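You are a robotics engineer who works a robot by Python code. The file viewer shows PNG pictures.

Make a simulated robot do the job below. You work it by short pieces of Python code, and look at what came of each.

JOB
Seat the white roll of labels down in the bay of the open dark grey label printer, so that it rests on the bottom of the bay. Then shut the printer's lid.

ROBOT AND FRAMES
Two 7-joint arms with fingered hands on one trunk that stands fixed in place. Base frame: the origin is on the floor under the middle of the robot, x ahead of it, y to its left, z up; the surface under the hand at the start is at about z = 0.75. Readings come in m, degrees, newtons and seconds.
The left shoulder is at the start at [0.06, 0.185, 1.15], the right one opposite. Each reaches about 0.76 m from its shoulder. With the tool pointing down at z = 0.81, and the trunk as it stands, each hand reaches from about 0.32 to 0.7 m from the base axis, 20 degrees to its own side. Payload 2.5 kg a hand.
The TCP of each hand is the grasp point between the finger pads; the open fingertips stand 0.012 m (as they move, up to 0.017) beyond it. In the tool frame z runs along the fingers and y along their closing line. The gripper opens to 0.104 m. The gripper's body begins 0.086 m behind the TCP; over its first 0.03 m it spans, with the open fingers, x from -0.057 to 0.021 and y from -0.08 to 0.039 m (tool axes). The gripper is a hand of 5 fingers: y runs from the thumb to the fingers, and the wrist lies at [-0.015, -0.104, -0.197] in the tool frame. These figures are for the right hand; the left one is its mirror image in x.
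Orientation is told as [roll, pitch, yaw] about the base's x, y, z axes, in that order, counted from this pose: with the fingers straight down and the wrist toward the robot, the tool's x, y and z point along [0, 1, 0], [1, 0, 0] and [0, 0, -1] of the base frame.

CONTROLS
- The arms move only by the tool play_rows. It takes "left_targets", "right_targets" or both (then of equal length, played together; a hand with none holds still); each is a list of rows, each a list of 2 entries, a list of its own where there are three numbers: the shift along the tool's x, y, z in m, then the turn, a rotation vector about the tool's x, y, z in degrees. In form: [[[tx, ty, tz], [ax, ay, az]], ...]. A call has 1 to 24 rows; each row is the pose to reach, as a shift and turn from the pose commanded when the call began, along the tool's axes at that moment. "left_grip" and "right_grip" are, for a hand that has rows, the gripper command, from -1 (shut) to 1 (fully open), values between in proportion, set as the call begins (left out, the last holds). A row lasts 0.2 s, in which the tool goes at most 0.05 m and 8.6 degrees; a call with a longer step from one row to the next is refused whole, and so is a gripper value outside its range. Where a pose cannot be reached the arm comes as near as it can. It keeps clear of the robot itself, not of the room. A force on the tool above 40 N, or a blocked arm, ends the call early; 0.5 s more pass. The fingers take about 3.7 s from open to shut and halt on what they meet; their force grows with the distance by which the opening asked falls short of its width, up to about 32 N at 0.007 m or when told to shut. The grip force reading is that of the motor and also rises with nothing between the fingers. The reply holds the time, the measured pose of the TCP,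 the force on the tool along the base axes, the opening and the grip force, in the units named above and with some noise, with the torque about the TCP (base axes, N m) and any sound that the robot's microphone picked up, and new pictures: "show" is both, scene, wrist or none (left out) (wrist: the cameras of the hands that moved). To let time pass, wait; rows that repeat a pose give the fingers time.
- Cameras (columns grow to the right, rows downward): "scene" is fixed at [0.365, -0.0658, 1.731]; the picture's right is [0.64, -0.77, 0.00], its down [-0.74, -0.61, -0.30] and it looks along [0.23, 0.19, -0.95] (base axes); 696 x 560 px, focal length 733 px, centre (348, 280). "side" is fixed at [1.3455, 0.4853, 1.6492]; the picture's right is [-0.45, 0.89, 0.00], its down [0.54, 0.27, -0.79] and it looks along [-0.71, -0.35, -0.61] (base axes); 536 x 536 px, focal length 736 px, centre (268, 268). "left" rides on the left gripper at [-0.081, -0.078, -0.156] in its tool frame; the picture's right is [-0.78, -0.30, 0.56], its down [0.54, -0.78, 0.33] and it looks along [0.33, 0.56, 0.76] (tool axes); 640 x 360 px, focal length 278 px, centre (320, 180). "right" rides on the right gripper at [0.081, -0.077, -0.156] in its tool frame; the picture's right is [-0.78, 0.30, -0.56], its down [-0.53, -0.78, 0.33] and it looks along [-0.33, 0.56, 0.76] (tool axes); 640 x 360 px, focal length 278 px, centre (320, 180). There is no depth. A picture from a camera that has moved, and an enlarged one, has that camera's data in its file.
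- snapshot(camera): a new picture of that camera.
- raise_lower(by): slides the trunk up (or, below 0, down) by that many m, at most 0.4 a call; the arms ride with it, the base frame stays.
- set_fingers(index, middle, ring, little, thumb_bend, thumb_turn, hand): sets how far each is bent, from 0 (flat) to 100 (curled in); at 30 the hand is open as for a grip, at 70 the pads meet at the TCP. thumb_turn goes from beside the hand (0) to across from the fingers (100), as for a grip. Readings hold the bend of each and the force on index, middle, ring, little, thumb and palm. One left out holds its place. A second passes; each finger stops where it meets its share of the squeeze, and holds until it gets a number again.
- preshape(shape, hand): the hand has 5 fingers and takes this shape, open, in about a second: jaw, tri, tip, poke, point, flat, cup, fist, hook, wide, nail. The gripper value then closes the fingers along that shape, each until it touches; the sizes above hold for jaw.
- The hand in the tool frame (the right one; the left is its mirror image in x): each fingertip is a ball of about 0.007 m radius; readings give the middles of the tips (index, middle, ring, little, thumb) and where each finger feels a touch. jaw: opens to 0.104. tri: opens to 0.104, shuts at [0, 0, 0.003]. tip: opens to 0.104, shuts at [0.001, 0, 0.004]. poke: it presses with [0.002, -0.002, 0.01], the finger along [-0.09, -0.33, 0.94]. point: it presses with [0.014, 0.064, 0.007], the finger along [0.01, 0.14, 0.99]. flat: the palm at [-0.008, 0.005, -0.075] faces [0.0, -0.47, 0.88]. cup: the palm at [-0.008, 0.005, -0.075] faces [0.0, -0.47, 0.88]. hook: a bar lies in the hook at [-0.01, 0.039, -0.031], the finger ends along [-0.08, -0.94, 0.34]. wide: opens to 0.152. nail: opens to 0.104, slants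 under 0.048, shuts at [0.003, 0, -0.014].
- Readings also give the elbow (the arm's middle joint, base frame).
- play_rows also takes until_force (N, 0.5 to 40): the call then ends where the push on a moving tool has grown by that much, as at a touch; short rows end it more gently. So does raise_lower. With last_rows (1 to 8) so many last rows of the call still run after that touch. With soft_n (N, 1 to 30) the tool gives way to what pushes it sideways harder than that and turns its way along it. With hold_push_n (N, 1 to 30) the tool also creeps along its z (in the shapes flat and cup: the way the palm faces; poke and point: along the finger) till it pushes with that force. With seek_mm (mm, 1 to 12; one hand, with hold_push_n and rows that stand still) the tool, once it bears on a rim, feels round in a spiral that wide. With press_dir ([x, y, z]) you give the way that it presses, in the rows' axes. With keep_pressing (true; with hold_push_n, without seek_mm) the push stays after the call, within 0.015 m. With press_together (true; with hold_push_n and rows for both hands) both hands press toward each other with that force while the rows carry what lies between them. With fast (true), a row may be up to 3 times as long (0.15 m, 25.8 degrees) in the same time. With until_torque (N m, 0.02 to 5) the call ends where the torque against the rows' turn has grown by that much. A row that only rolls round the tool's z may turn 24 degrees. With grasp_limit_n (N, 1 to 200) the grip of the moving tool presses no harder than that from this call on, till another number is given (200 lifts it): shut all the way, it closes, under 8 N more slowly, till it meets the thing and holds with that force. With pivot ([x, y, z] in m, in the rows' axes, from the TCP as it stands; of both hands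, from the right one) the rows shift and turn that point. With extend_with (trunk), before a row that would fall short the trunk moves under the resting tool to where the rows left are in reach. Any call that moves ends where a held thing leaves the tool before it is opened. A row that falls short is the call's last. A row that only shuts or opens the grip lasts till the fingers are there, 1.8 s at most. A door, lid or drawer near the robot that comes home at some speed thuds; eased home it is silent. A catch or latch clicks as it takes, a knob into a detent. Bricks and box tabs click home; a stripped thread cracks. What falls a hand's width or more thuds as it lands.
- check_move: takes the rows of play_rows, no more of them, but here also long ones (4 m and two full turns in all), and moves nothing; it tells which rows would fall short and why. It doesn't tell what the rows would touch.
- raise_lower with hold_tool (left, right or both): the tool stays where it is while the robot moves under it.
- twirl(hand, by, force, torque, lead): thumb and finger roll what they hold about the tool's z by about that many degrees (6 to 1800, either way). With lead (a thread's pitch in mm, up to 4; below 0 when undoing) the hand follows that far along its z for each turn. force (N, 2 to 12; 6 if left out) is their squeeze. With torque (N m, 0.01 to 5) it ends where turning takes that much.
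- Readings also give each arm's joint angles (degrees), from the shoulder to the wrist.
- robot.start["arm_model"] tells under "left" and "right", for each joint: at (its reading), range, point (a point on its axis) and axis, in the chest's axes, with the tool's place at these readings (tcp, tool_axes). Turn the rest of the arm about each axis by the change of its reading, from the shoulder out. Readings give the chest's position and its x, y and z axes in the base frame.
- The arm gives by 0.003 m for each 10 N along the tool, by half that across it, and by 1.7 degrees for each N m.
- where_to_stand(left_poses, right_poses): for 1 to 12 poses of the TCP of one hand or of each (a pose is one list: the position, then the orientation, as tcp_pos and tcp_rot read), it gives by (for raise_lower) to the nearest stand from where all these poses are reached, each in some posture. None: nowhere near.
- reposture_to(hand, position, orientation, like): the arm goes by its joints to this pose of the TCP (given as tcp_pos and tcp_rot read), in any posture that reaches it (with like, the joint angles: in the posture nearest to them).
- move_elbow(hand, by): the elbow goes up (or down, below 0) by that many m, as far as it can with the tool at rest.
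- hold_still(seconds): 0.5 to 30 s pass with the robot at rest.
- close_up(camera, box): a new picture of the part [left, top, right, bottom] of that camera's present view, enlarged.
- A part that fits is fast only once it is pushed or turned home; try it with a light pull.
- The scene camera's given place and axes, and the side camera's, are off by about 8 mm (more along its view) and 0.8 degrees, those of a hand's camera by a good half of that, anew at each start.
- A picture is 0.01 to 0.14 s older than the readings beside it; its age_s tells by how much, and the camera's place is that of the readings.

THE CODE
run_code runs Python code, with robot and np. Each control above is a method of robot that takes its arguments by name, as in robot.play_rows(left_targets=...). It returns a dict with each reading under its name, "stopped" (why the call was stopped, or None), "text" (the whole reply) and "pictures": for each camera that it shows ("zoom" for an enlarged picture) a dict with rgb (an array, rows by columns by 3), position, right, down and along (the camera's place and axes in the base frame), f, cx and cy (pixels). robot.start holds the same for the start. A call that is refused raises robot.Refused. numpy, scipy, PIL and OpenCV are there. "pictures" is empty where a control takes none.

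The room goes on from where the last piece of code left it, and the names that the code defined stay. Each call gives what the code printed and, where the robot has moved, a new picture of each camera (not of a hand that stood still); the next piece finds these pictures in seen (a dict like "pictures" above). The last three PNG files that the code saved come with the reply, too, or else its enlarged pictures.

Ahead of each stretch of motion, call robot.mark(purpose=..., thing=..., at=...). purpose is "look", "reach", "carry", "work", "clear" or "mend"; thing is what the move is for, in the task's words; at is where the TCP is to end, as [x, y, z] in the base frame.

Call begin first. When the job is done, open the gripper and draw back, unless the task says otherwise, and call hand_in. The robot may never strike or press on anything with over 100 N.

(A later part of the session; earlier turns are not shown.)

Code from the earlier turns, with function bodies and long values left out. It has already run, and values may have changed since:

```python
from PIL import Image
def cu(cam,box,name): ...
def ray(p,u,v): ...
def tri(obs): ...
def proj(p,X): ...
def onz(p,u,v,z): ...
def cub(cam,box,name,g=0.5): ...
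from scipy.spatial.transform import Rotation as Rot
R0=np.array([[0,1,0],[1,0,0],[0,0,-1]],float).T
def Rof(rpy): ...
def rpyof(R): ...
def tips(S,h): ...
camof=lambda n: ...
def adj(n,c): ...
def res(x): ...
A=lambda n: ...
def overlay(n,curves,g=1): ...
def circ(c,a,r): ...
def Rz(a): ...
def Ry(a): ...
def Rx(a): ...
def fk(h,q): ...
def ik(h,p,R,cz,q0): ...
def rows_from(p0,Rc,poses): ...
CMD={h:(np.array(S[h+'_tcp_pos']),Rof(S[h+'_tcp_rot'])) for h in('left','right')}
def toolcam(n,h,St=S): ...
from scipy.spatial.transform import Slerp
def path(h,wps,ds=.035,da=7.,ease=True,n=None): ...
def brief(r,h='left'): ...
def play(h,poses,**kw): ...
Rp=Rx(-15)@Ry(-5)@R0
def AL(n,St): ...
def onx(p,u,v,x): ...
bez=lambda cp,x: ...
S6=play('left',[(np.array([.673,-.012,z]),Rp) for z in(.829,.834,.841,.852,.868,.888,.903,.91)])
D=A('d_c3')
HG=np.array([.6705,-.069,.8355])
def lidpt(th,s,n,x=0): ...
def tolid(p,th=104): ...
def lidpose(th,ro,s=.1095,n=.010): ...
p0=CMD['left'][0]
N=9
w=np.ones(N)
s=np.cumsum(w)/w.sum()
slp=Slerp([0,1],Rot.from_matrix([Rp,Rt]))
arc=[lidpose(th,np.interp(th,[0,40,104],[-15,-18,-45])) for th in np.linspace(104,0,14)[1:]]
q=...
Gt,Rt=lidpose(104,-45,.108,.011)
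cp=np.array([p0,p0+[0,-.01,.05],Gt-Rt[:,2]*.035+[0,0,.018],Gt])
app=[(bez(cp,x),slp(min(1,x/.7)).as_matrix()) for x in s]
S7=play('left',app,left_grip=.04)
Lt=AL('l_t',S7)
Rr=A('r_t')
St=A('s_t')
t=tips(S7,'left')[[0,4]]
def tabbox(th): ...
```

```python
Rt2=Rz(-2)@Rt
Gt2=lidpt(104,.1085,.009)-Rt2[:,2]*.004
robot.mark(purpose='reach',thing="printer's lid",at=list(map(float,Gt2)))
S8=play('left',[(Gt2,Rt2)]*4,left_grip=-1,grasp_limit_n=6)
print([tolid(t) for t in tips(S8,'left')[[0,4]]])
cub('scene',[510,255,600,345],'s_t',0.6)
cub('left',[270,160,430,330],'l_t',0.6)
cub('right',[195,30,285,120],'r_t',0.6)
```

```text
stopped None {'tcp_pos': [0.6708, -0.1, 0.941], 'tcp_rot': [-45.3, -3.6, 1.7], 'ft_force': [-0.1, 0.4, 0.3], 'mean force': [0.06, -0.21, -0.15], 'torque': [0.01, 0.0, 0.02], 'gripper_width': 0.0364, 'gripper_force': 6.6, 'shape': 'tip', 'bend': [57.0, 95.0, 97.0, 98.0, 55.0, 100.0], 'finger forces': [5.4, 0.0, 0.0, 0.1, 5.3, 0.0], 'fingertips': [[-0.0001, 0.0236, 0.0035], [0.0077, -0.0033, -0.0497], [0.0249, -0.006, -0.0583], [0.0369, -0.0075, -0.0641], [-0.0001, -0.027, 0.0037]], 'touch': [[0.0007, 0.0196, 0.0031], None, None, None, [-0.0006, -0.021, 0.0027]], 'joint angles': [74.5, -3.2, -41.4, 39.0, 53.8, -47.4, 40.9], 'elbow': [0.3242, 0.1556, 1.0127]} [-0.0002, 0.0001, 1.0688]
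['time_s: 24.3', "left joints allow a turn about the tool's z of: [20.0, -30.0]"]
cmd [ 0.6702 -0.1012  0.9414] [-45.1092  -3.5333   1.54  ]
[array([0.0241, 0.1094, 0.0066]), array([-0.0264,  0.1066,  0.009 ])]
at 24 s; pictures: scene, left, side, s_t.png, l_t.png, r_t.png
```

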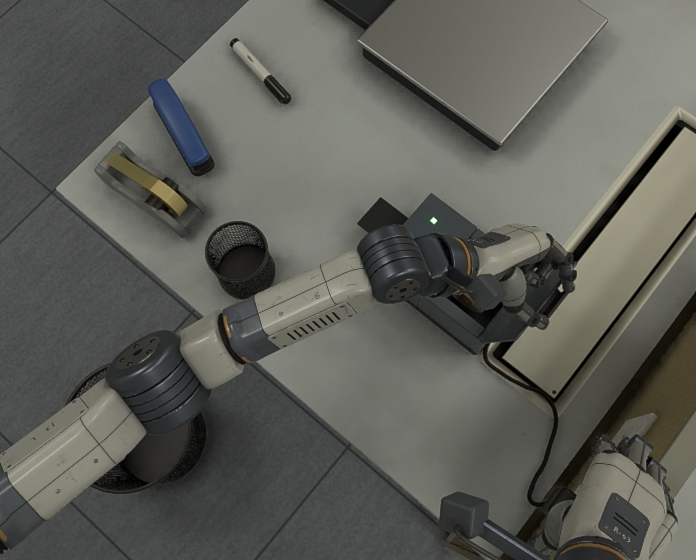

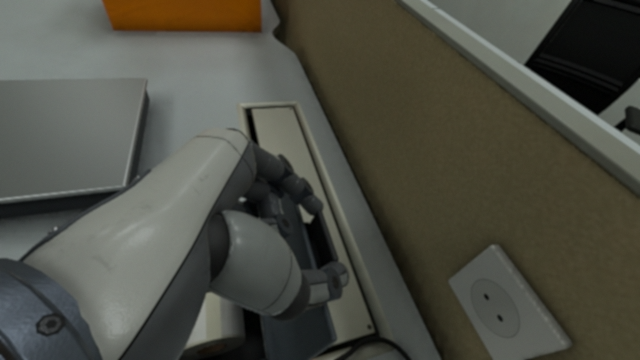

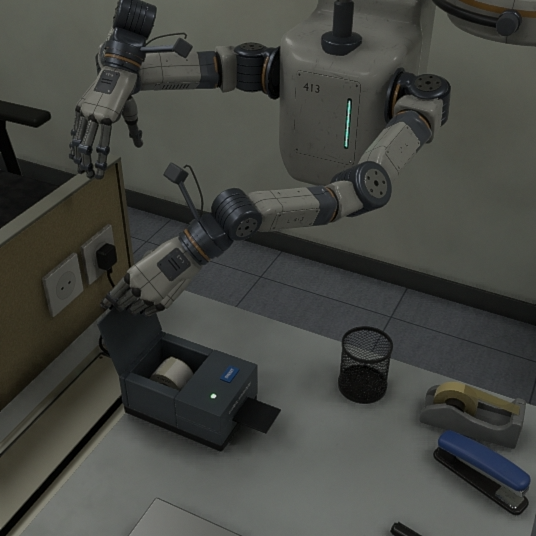

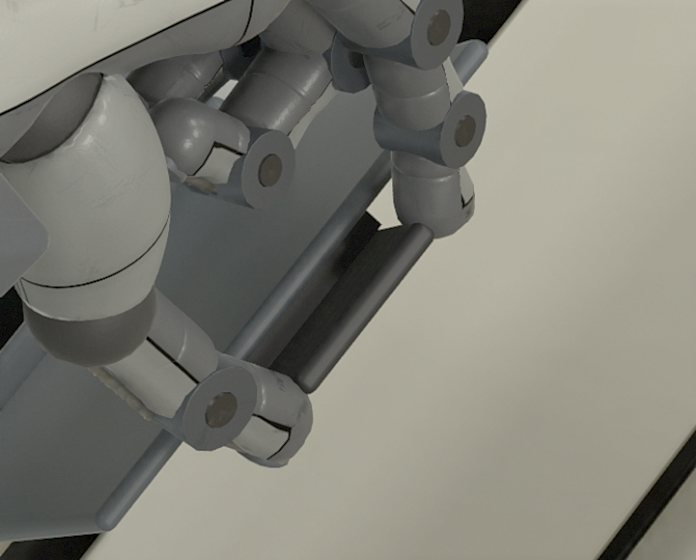

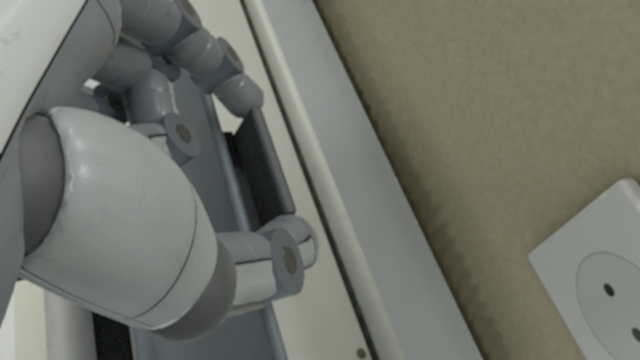

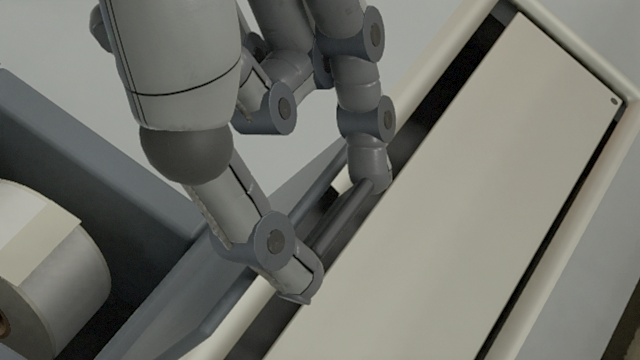

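```python
off=Gt2+Rt2[:,2]*.004-lidpt(104,.1075,.010)
y0=Rt2[:,1];sk0=tolid(HG+y0)[1:]
def arcpose(th):
    f=np.clip((104-th)/104,0,1)
    sk=sk0*(1-f)+np.array([.03,-.01])*f
    y=lidpt(th,sk[0],sk[1],y0[0])-HG;y/=np.linalg.norm(y)
    z=Rx(20*min(1,f/.8))@Rt2[:,2];z=z-y*(z@y);z/=np.linalg.norm(z)
    R=np.column_stack([np.cross(y,z),y,z])
    return lidpt(th,.1075,.010)+off-z*.004,R
N=18;w=np.ones(N);w[0]=.4;w[1]=.7;w[-1]=.5;w[-2]=.7
arc=[arcpose(104-98*x) for x in np.cumsum(w)/w.sum()]
fin=[arcpose(t) for t in np.arange(5,-2.6,-.75)]
c=robot.check_move(left_targets=rows_from(*CMD['left'],arc+fin[-1:]))['text'];print(c,rpyof(arc[-1][1]))
if c.startswith('every row'):
    robot.mark(purpose='work',thing="printer's lid",at=list(map(float,arcpose(0)[0])))
    S9=play('left',arc)
    if not S9['stopped'] and S9['left_gripper_width']>.03:
        S9=play('left',fin,until_force=4)
    cub('side',[105,320,265,460],'d_e',0.6)
    cub('left',[240,130,520,350],'l_e',0.6)
    cub('right',[60,20,220,160],'r_e',0.6)
```

```text
every row is in reach
left fingertips at the last pose, as now bent (base frame): [[0.695, 0.041, 0.842], [0.667, 0.07, 0.888], [0.664, 0.089, 0.888], [0.662, 0.102, 0.888], [0.645, 0.04, 0.843]] [-25.2107   0.4846   1.8602]
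stopped None {'tcp_pos': [0.6715, 0.0401, 0.8622], 'tcp_rot': [-25.2, 0.3, 2.1], 'ft_force': [-0.7, -1.3, -0.8], 'torque': [-0.04, -0.06, -0.02], 'gripper_width': 0.0354, 'gripper_force': 5.7, 'shape': 'tip', 'bend': [57.0, 100.0, 100.0, 100.0, 55.0, 100.0], 'finger forces': [5.4, 0.0, 0.0, 0.0, 5.7, 0.0], 'fingertips': [[-0.0001, 0.0236, 0.0035], [0.0085, -0.0015, -0.0597], [0.0251, -0.0045, -0.0649], [0.0371, -0.0051, -0.0701], [-0.0008, -0.0271, 0.0029]], 'touch': [[-0.0003, 0.0181, 0.0033], None, None, None, [-0.0016, -0.0214, 0.0027]], 'joint angles': [73.1, 10.5, -51.0, 42.3, 56.1, -56.3, 32.5], 'elbow': [0.3206, 0.2189, 1.0018]} [-0.0002, 0.0, 1.0688]
['time_s: 28.3', "left joints allow a turn about the tool's z of: [30.0, -30.0]"]
cmd [0.6705 0.0393 0.8615] [-25.2107   0.4846   1.8602]
stopped stopped in row 11 (left hand): the force on the tool changed by as much as was asked; the commanded pose now lies on the row's line, as far along as the tool got {'tcp_pos': [0.6719, 0.0429, 0.8518], 'tcp_rot': [-25.2, 0.4, 2.1], 'ft_force': [0.5, -0.3, 1.3], 'torque': [0.02, 0.0, -0.01], 'gripper_width': 0.0344, 'gripper_force': 6.4, 'shape': 'tip', 'bend': [57.0, 100.0, 100.0, 100.0, 56.0, 100.0], 'finger forces': [6.0, 0.0, 0.1, 0.0, 5.9, 0.0], 'fingertips': [[-0.0001, 0.0236, 0.0035], [0.0085, -0.0015, -0.0597], [0.0251, -0.0045, -0.0649], [0.0371, -0.0051, -0.0701], [-0.0008, -0.0271, 0.0029]], 'touch': [[0.0001, 0.0186, 0.0039], None, None, None, [-0.0011, -0.0211, 0.0035]], 'joint angles': [72.0, 10.5, -50.8, 42.0, 55.9, -55.3, 31.9], 'elbow': [0.3197, 0.2177, 0.9985]} [-0.0003, 0.0001, 1.0688]
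['time_s: 30.9', "left joints allow a turn about the tool's z of: [20.0, -30.0]", 'heard: click', "stopped in row 11 (left hand): the force on the tool changed by as much as was asked; the commanded pose now lies on the row's line, as far along as the tool got"]
cmd [0.6719 0.0429 0.8518] [-25.2   0.4   2.1]
at 31 s; pictures: scene, left, side, d_e.png, l_e.png, r_e.png
```

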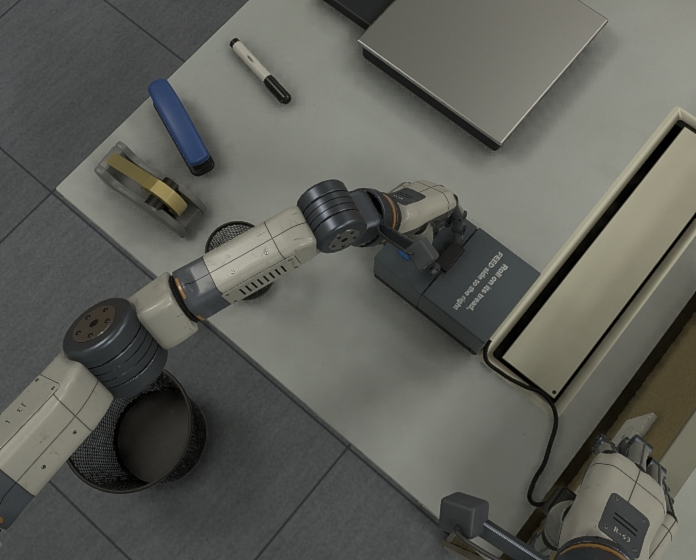

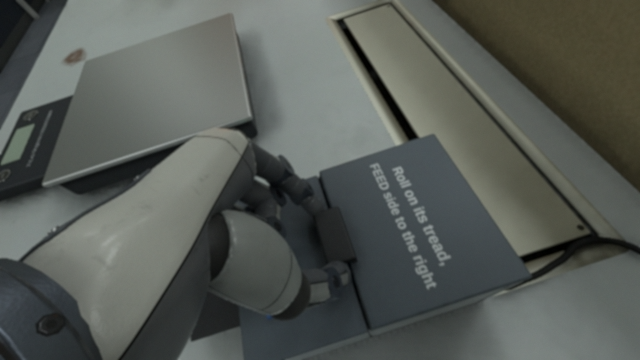

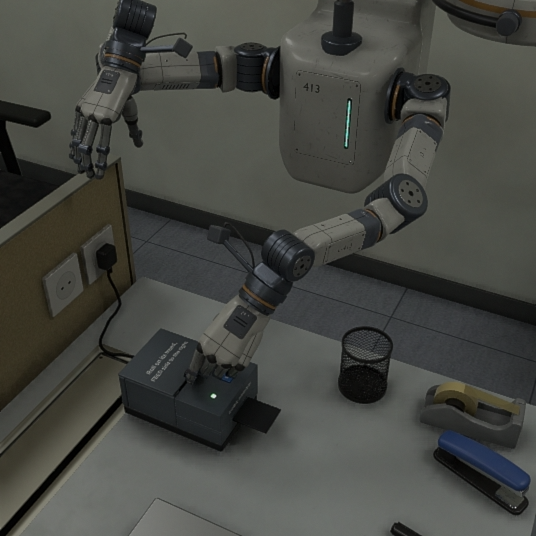

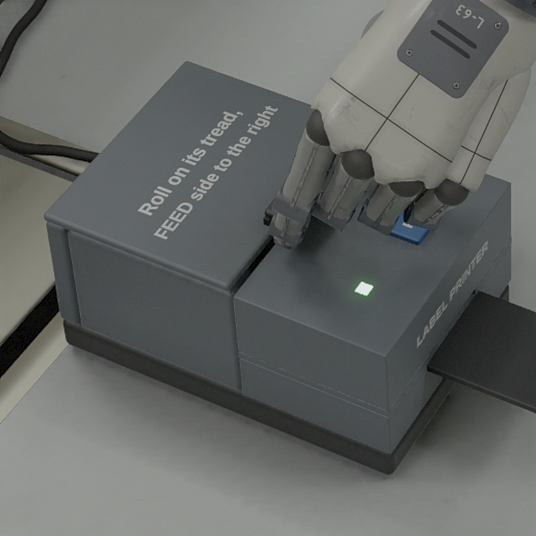

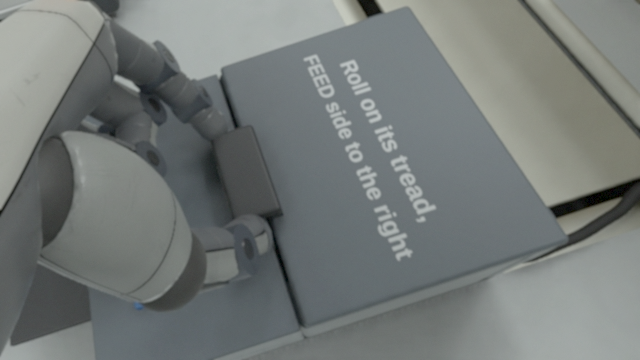

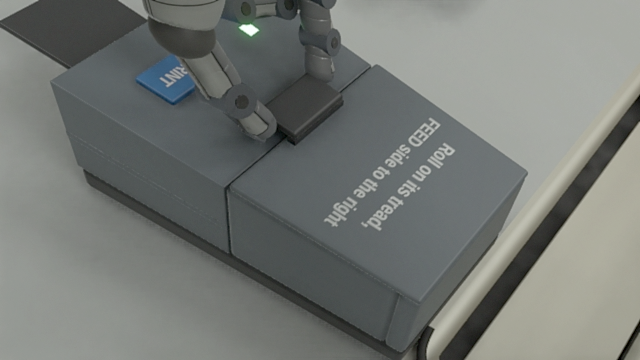

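```python
Le=AL('l_e',S9);Re=A('r_e');De=A('d_e')
ff=tri([(Le,222,67),(Re,376,65),(De,229,286)]);fb=tri([(Le,408,7),(Re,527,172),(De,45,215)]);nb=tri([(Le,567,239),(Re,421,300),(De,187,61)])
print(ff,fb,nb)
ang=np.degrees(np.arctan2(ff[0][2]-fb[0][2],ff[0][1]-fb[0][1]));print('lid angle',ang)
if abs(ang)<1.5:
    p,R=CMD['left'];end=np.array([.60,.13,.98])
    robot.mark(purpose='clear',thing="printer's lid",at=list(map(float,end)))
    r=play('left',[(p,R)],left_grip=.1)
    if max(r['left_finger forces'])<1:
        cp=np.array([p,p+[0,.005,.06],end+[.03,-.04,-.02],end])
        N=9;w=np.ones(N);w[0]=.4;w[-1]=.4
        S10=play('left',[(bez(cp,x),R) for x in np.cumsum(w)/w.sum()],left_grip=1,grasp_limit_n=200)
    cub('side',[105,320,265,460],'d_f',0.6)
    cub('scene',[350,180,560,370],'s_f',0.6)
    cub('right',[20,0,220,170],'r_f',0.6)
```

```text
(array([0.7296, 0.0273, 0.8386]), [1.0, 1.1, 0.4]) (array([ 0.7298, -0.0714,  0.8384]), [0.7, 0.6, 0.4]) (array([ 0.6117, -0.0712,  0.8385]), [1.0, 1.0, 0.2])
lid angle 0.1372738267293673
stopped None {'tcp_pos': [0.672, 0.0429, 0.8514], 'tcp_rot': [-25.2, 0.4, 2.2], 'ft_force': [-0.1, -0.4, 0.2], 'mean force': [0.09, -0.44, 0.29], 'torque': [-0.01, -0.01, 0.0], 'gripper_width': 0.0588, 'gripper_force': 0.1, 'shape': 'tip', 'bend': [47.0, 93.0, 95.0, 97.0, 47.0, 100.0], 'finger forces': [0.0, 0.0, 0.0, 0.0, 0.0, 0.0], 'fingertips': [[0.0006, 0.0357, 0.0039], [0.0081, -0.0033, -0.0472], [0.025, -0.0069, -0.0546], [0.0371, -0.008, -0.0628], [0.0006, -0.038, 0.0027]], 'joint angles': [72.0, 10.5, -50.8, 42.0, 55.8, -55.3, 32.0], 'elbow': [0.3197, 0.2177, 0.9985]} [-0.0002, 0.0001, 1.0688]
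['time_s: 32.4', "left joints allow a turn about the tool's z of: [20.0, -30.0]"]
cmd [0.6719 0.0429 0.8518] [-25.2   0.4   2.1]
stopped None {'tcp_pos': [0.5997, 0.1305, 0.979], 'tcp_rot': [-25.3, 0.4, 2.2], 'ft_force': [-0.1, 0.4, 0.8], 'torque': [-0.01, -0.01, 0.02], 'gripper_width': 0.1031, 'gripper_force': 0.1, 'shape': 'tip', 'bend': [30.0, 93.0, 95.0, 96.0, 33.0, 97.0], 'finger forces': [0.1, 0.0, 0.0, 0.0, 0.0, 0.1], 'fingertips': [[0.0005, 0.0579, 0.0026], [0.0081, -0.0033, -0.0472], [0.025, -0.0069, -0.0546], [0.0379, -0.0084, -0.0614], [-0.0001, -0.0589, 0.0022]], 'joint angles': [74.1, 32.7, -42.4, 76.0, 62.3, -79.0, 40.4], 'elbow': [0.2929, 0.3218, 1.0191]} [-0.0002, 0.0002, 1.0688]
['time_s: 34.6', "left joints allow a turn about the tool's z of: [70.0, -80.0]"]
cmd [0.6  0.13 0.98] [-25.2   0.4   2.1]
at 35 s; pictures: scene, left, side, d_f.png, s_f.png, r_f.png
```

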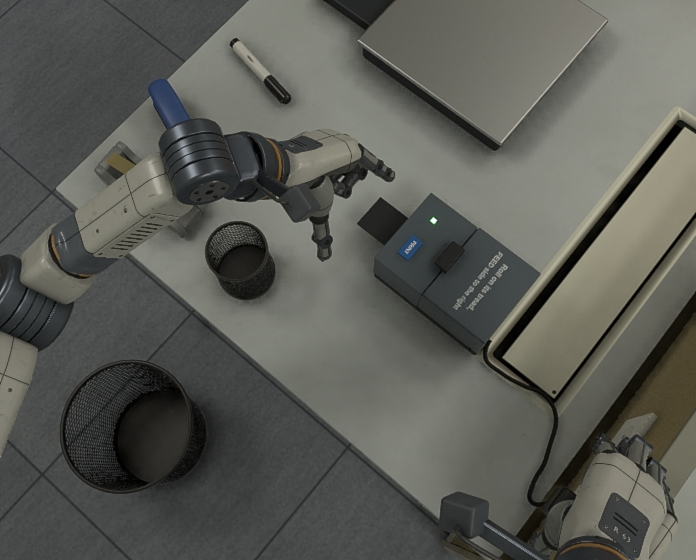

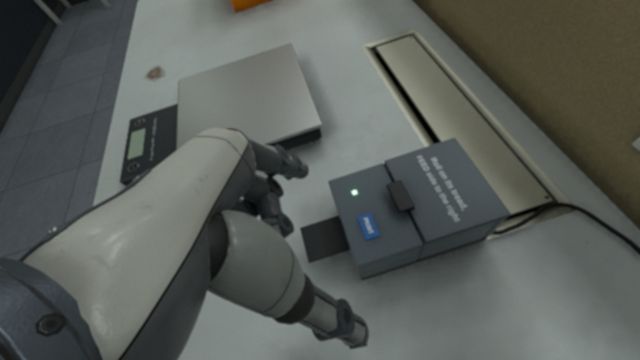

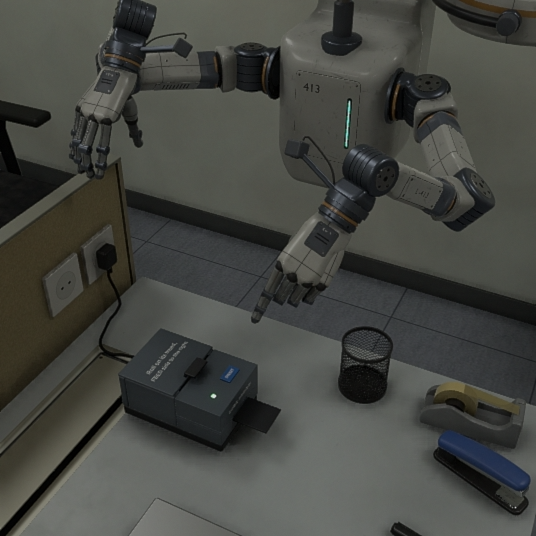

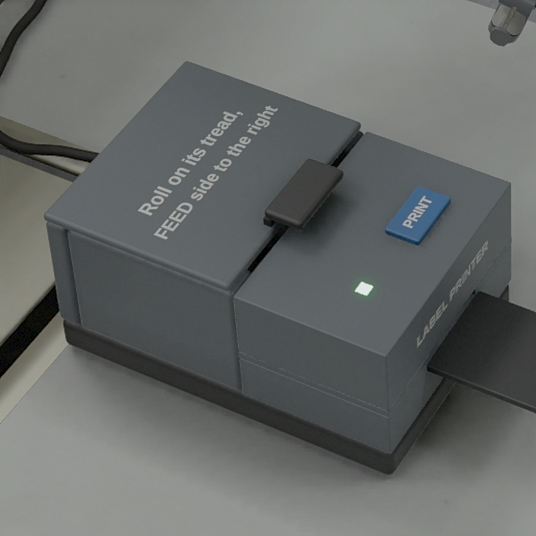

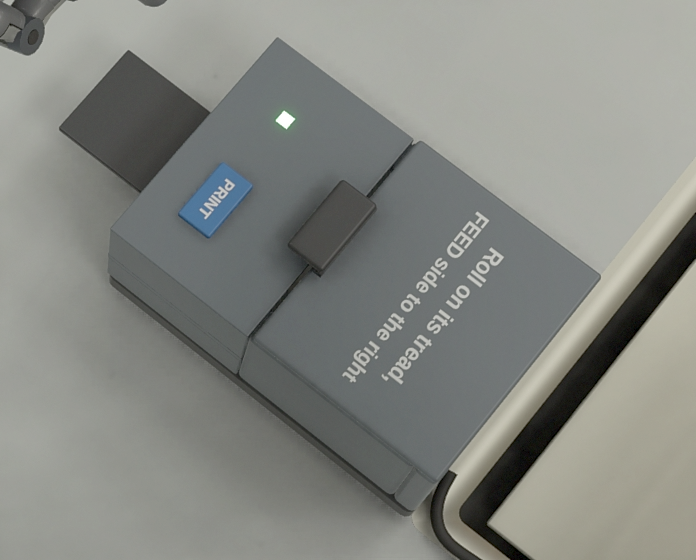

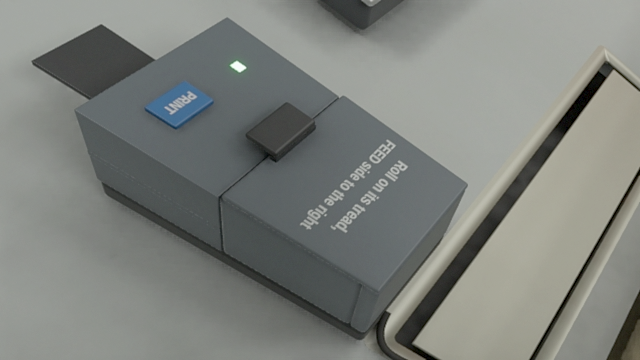

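Request:
hand_in()

```text
Handed in.
```

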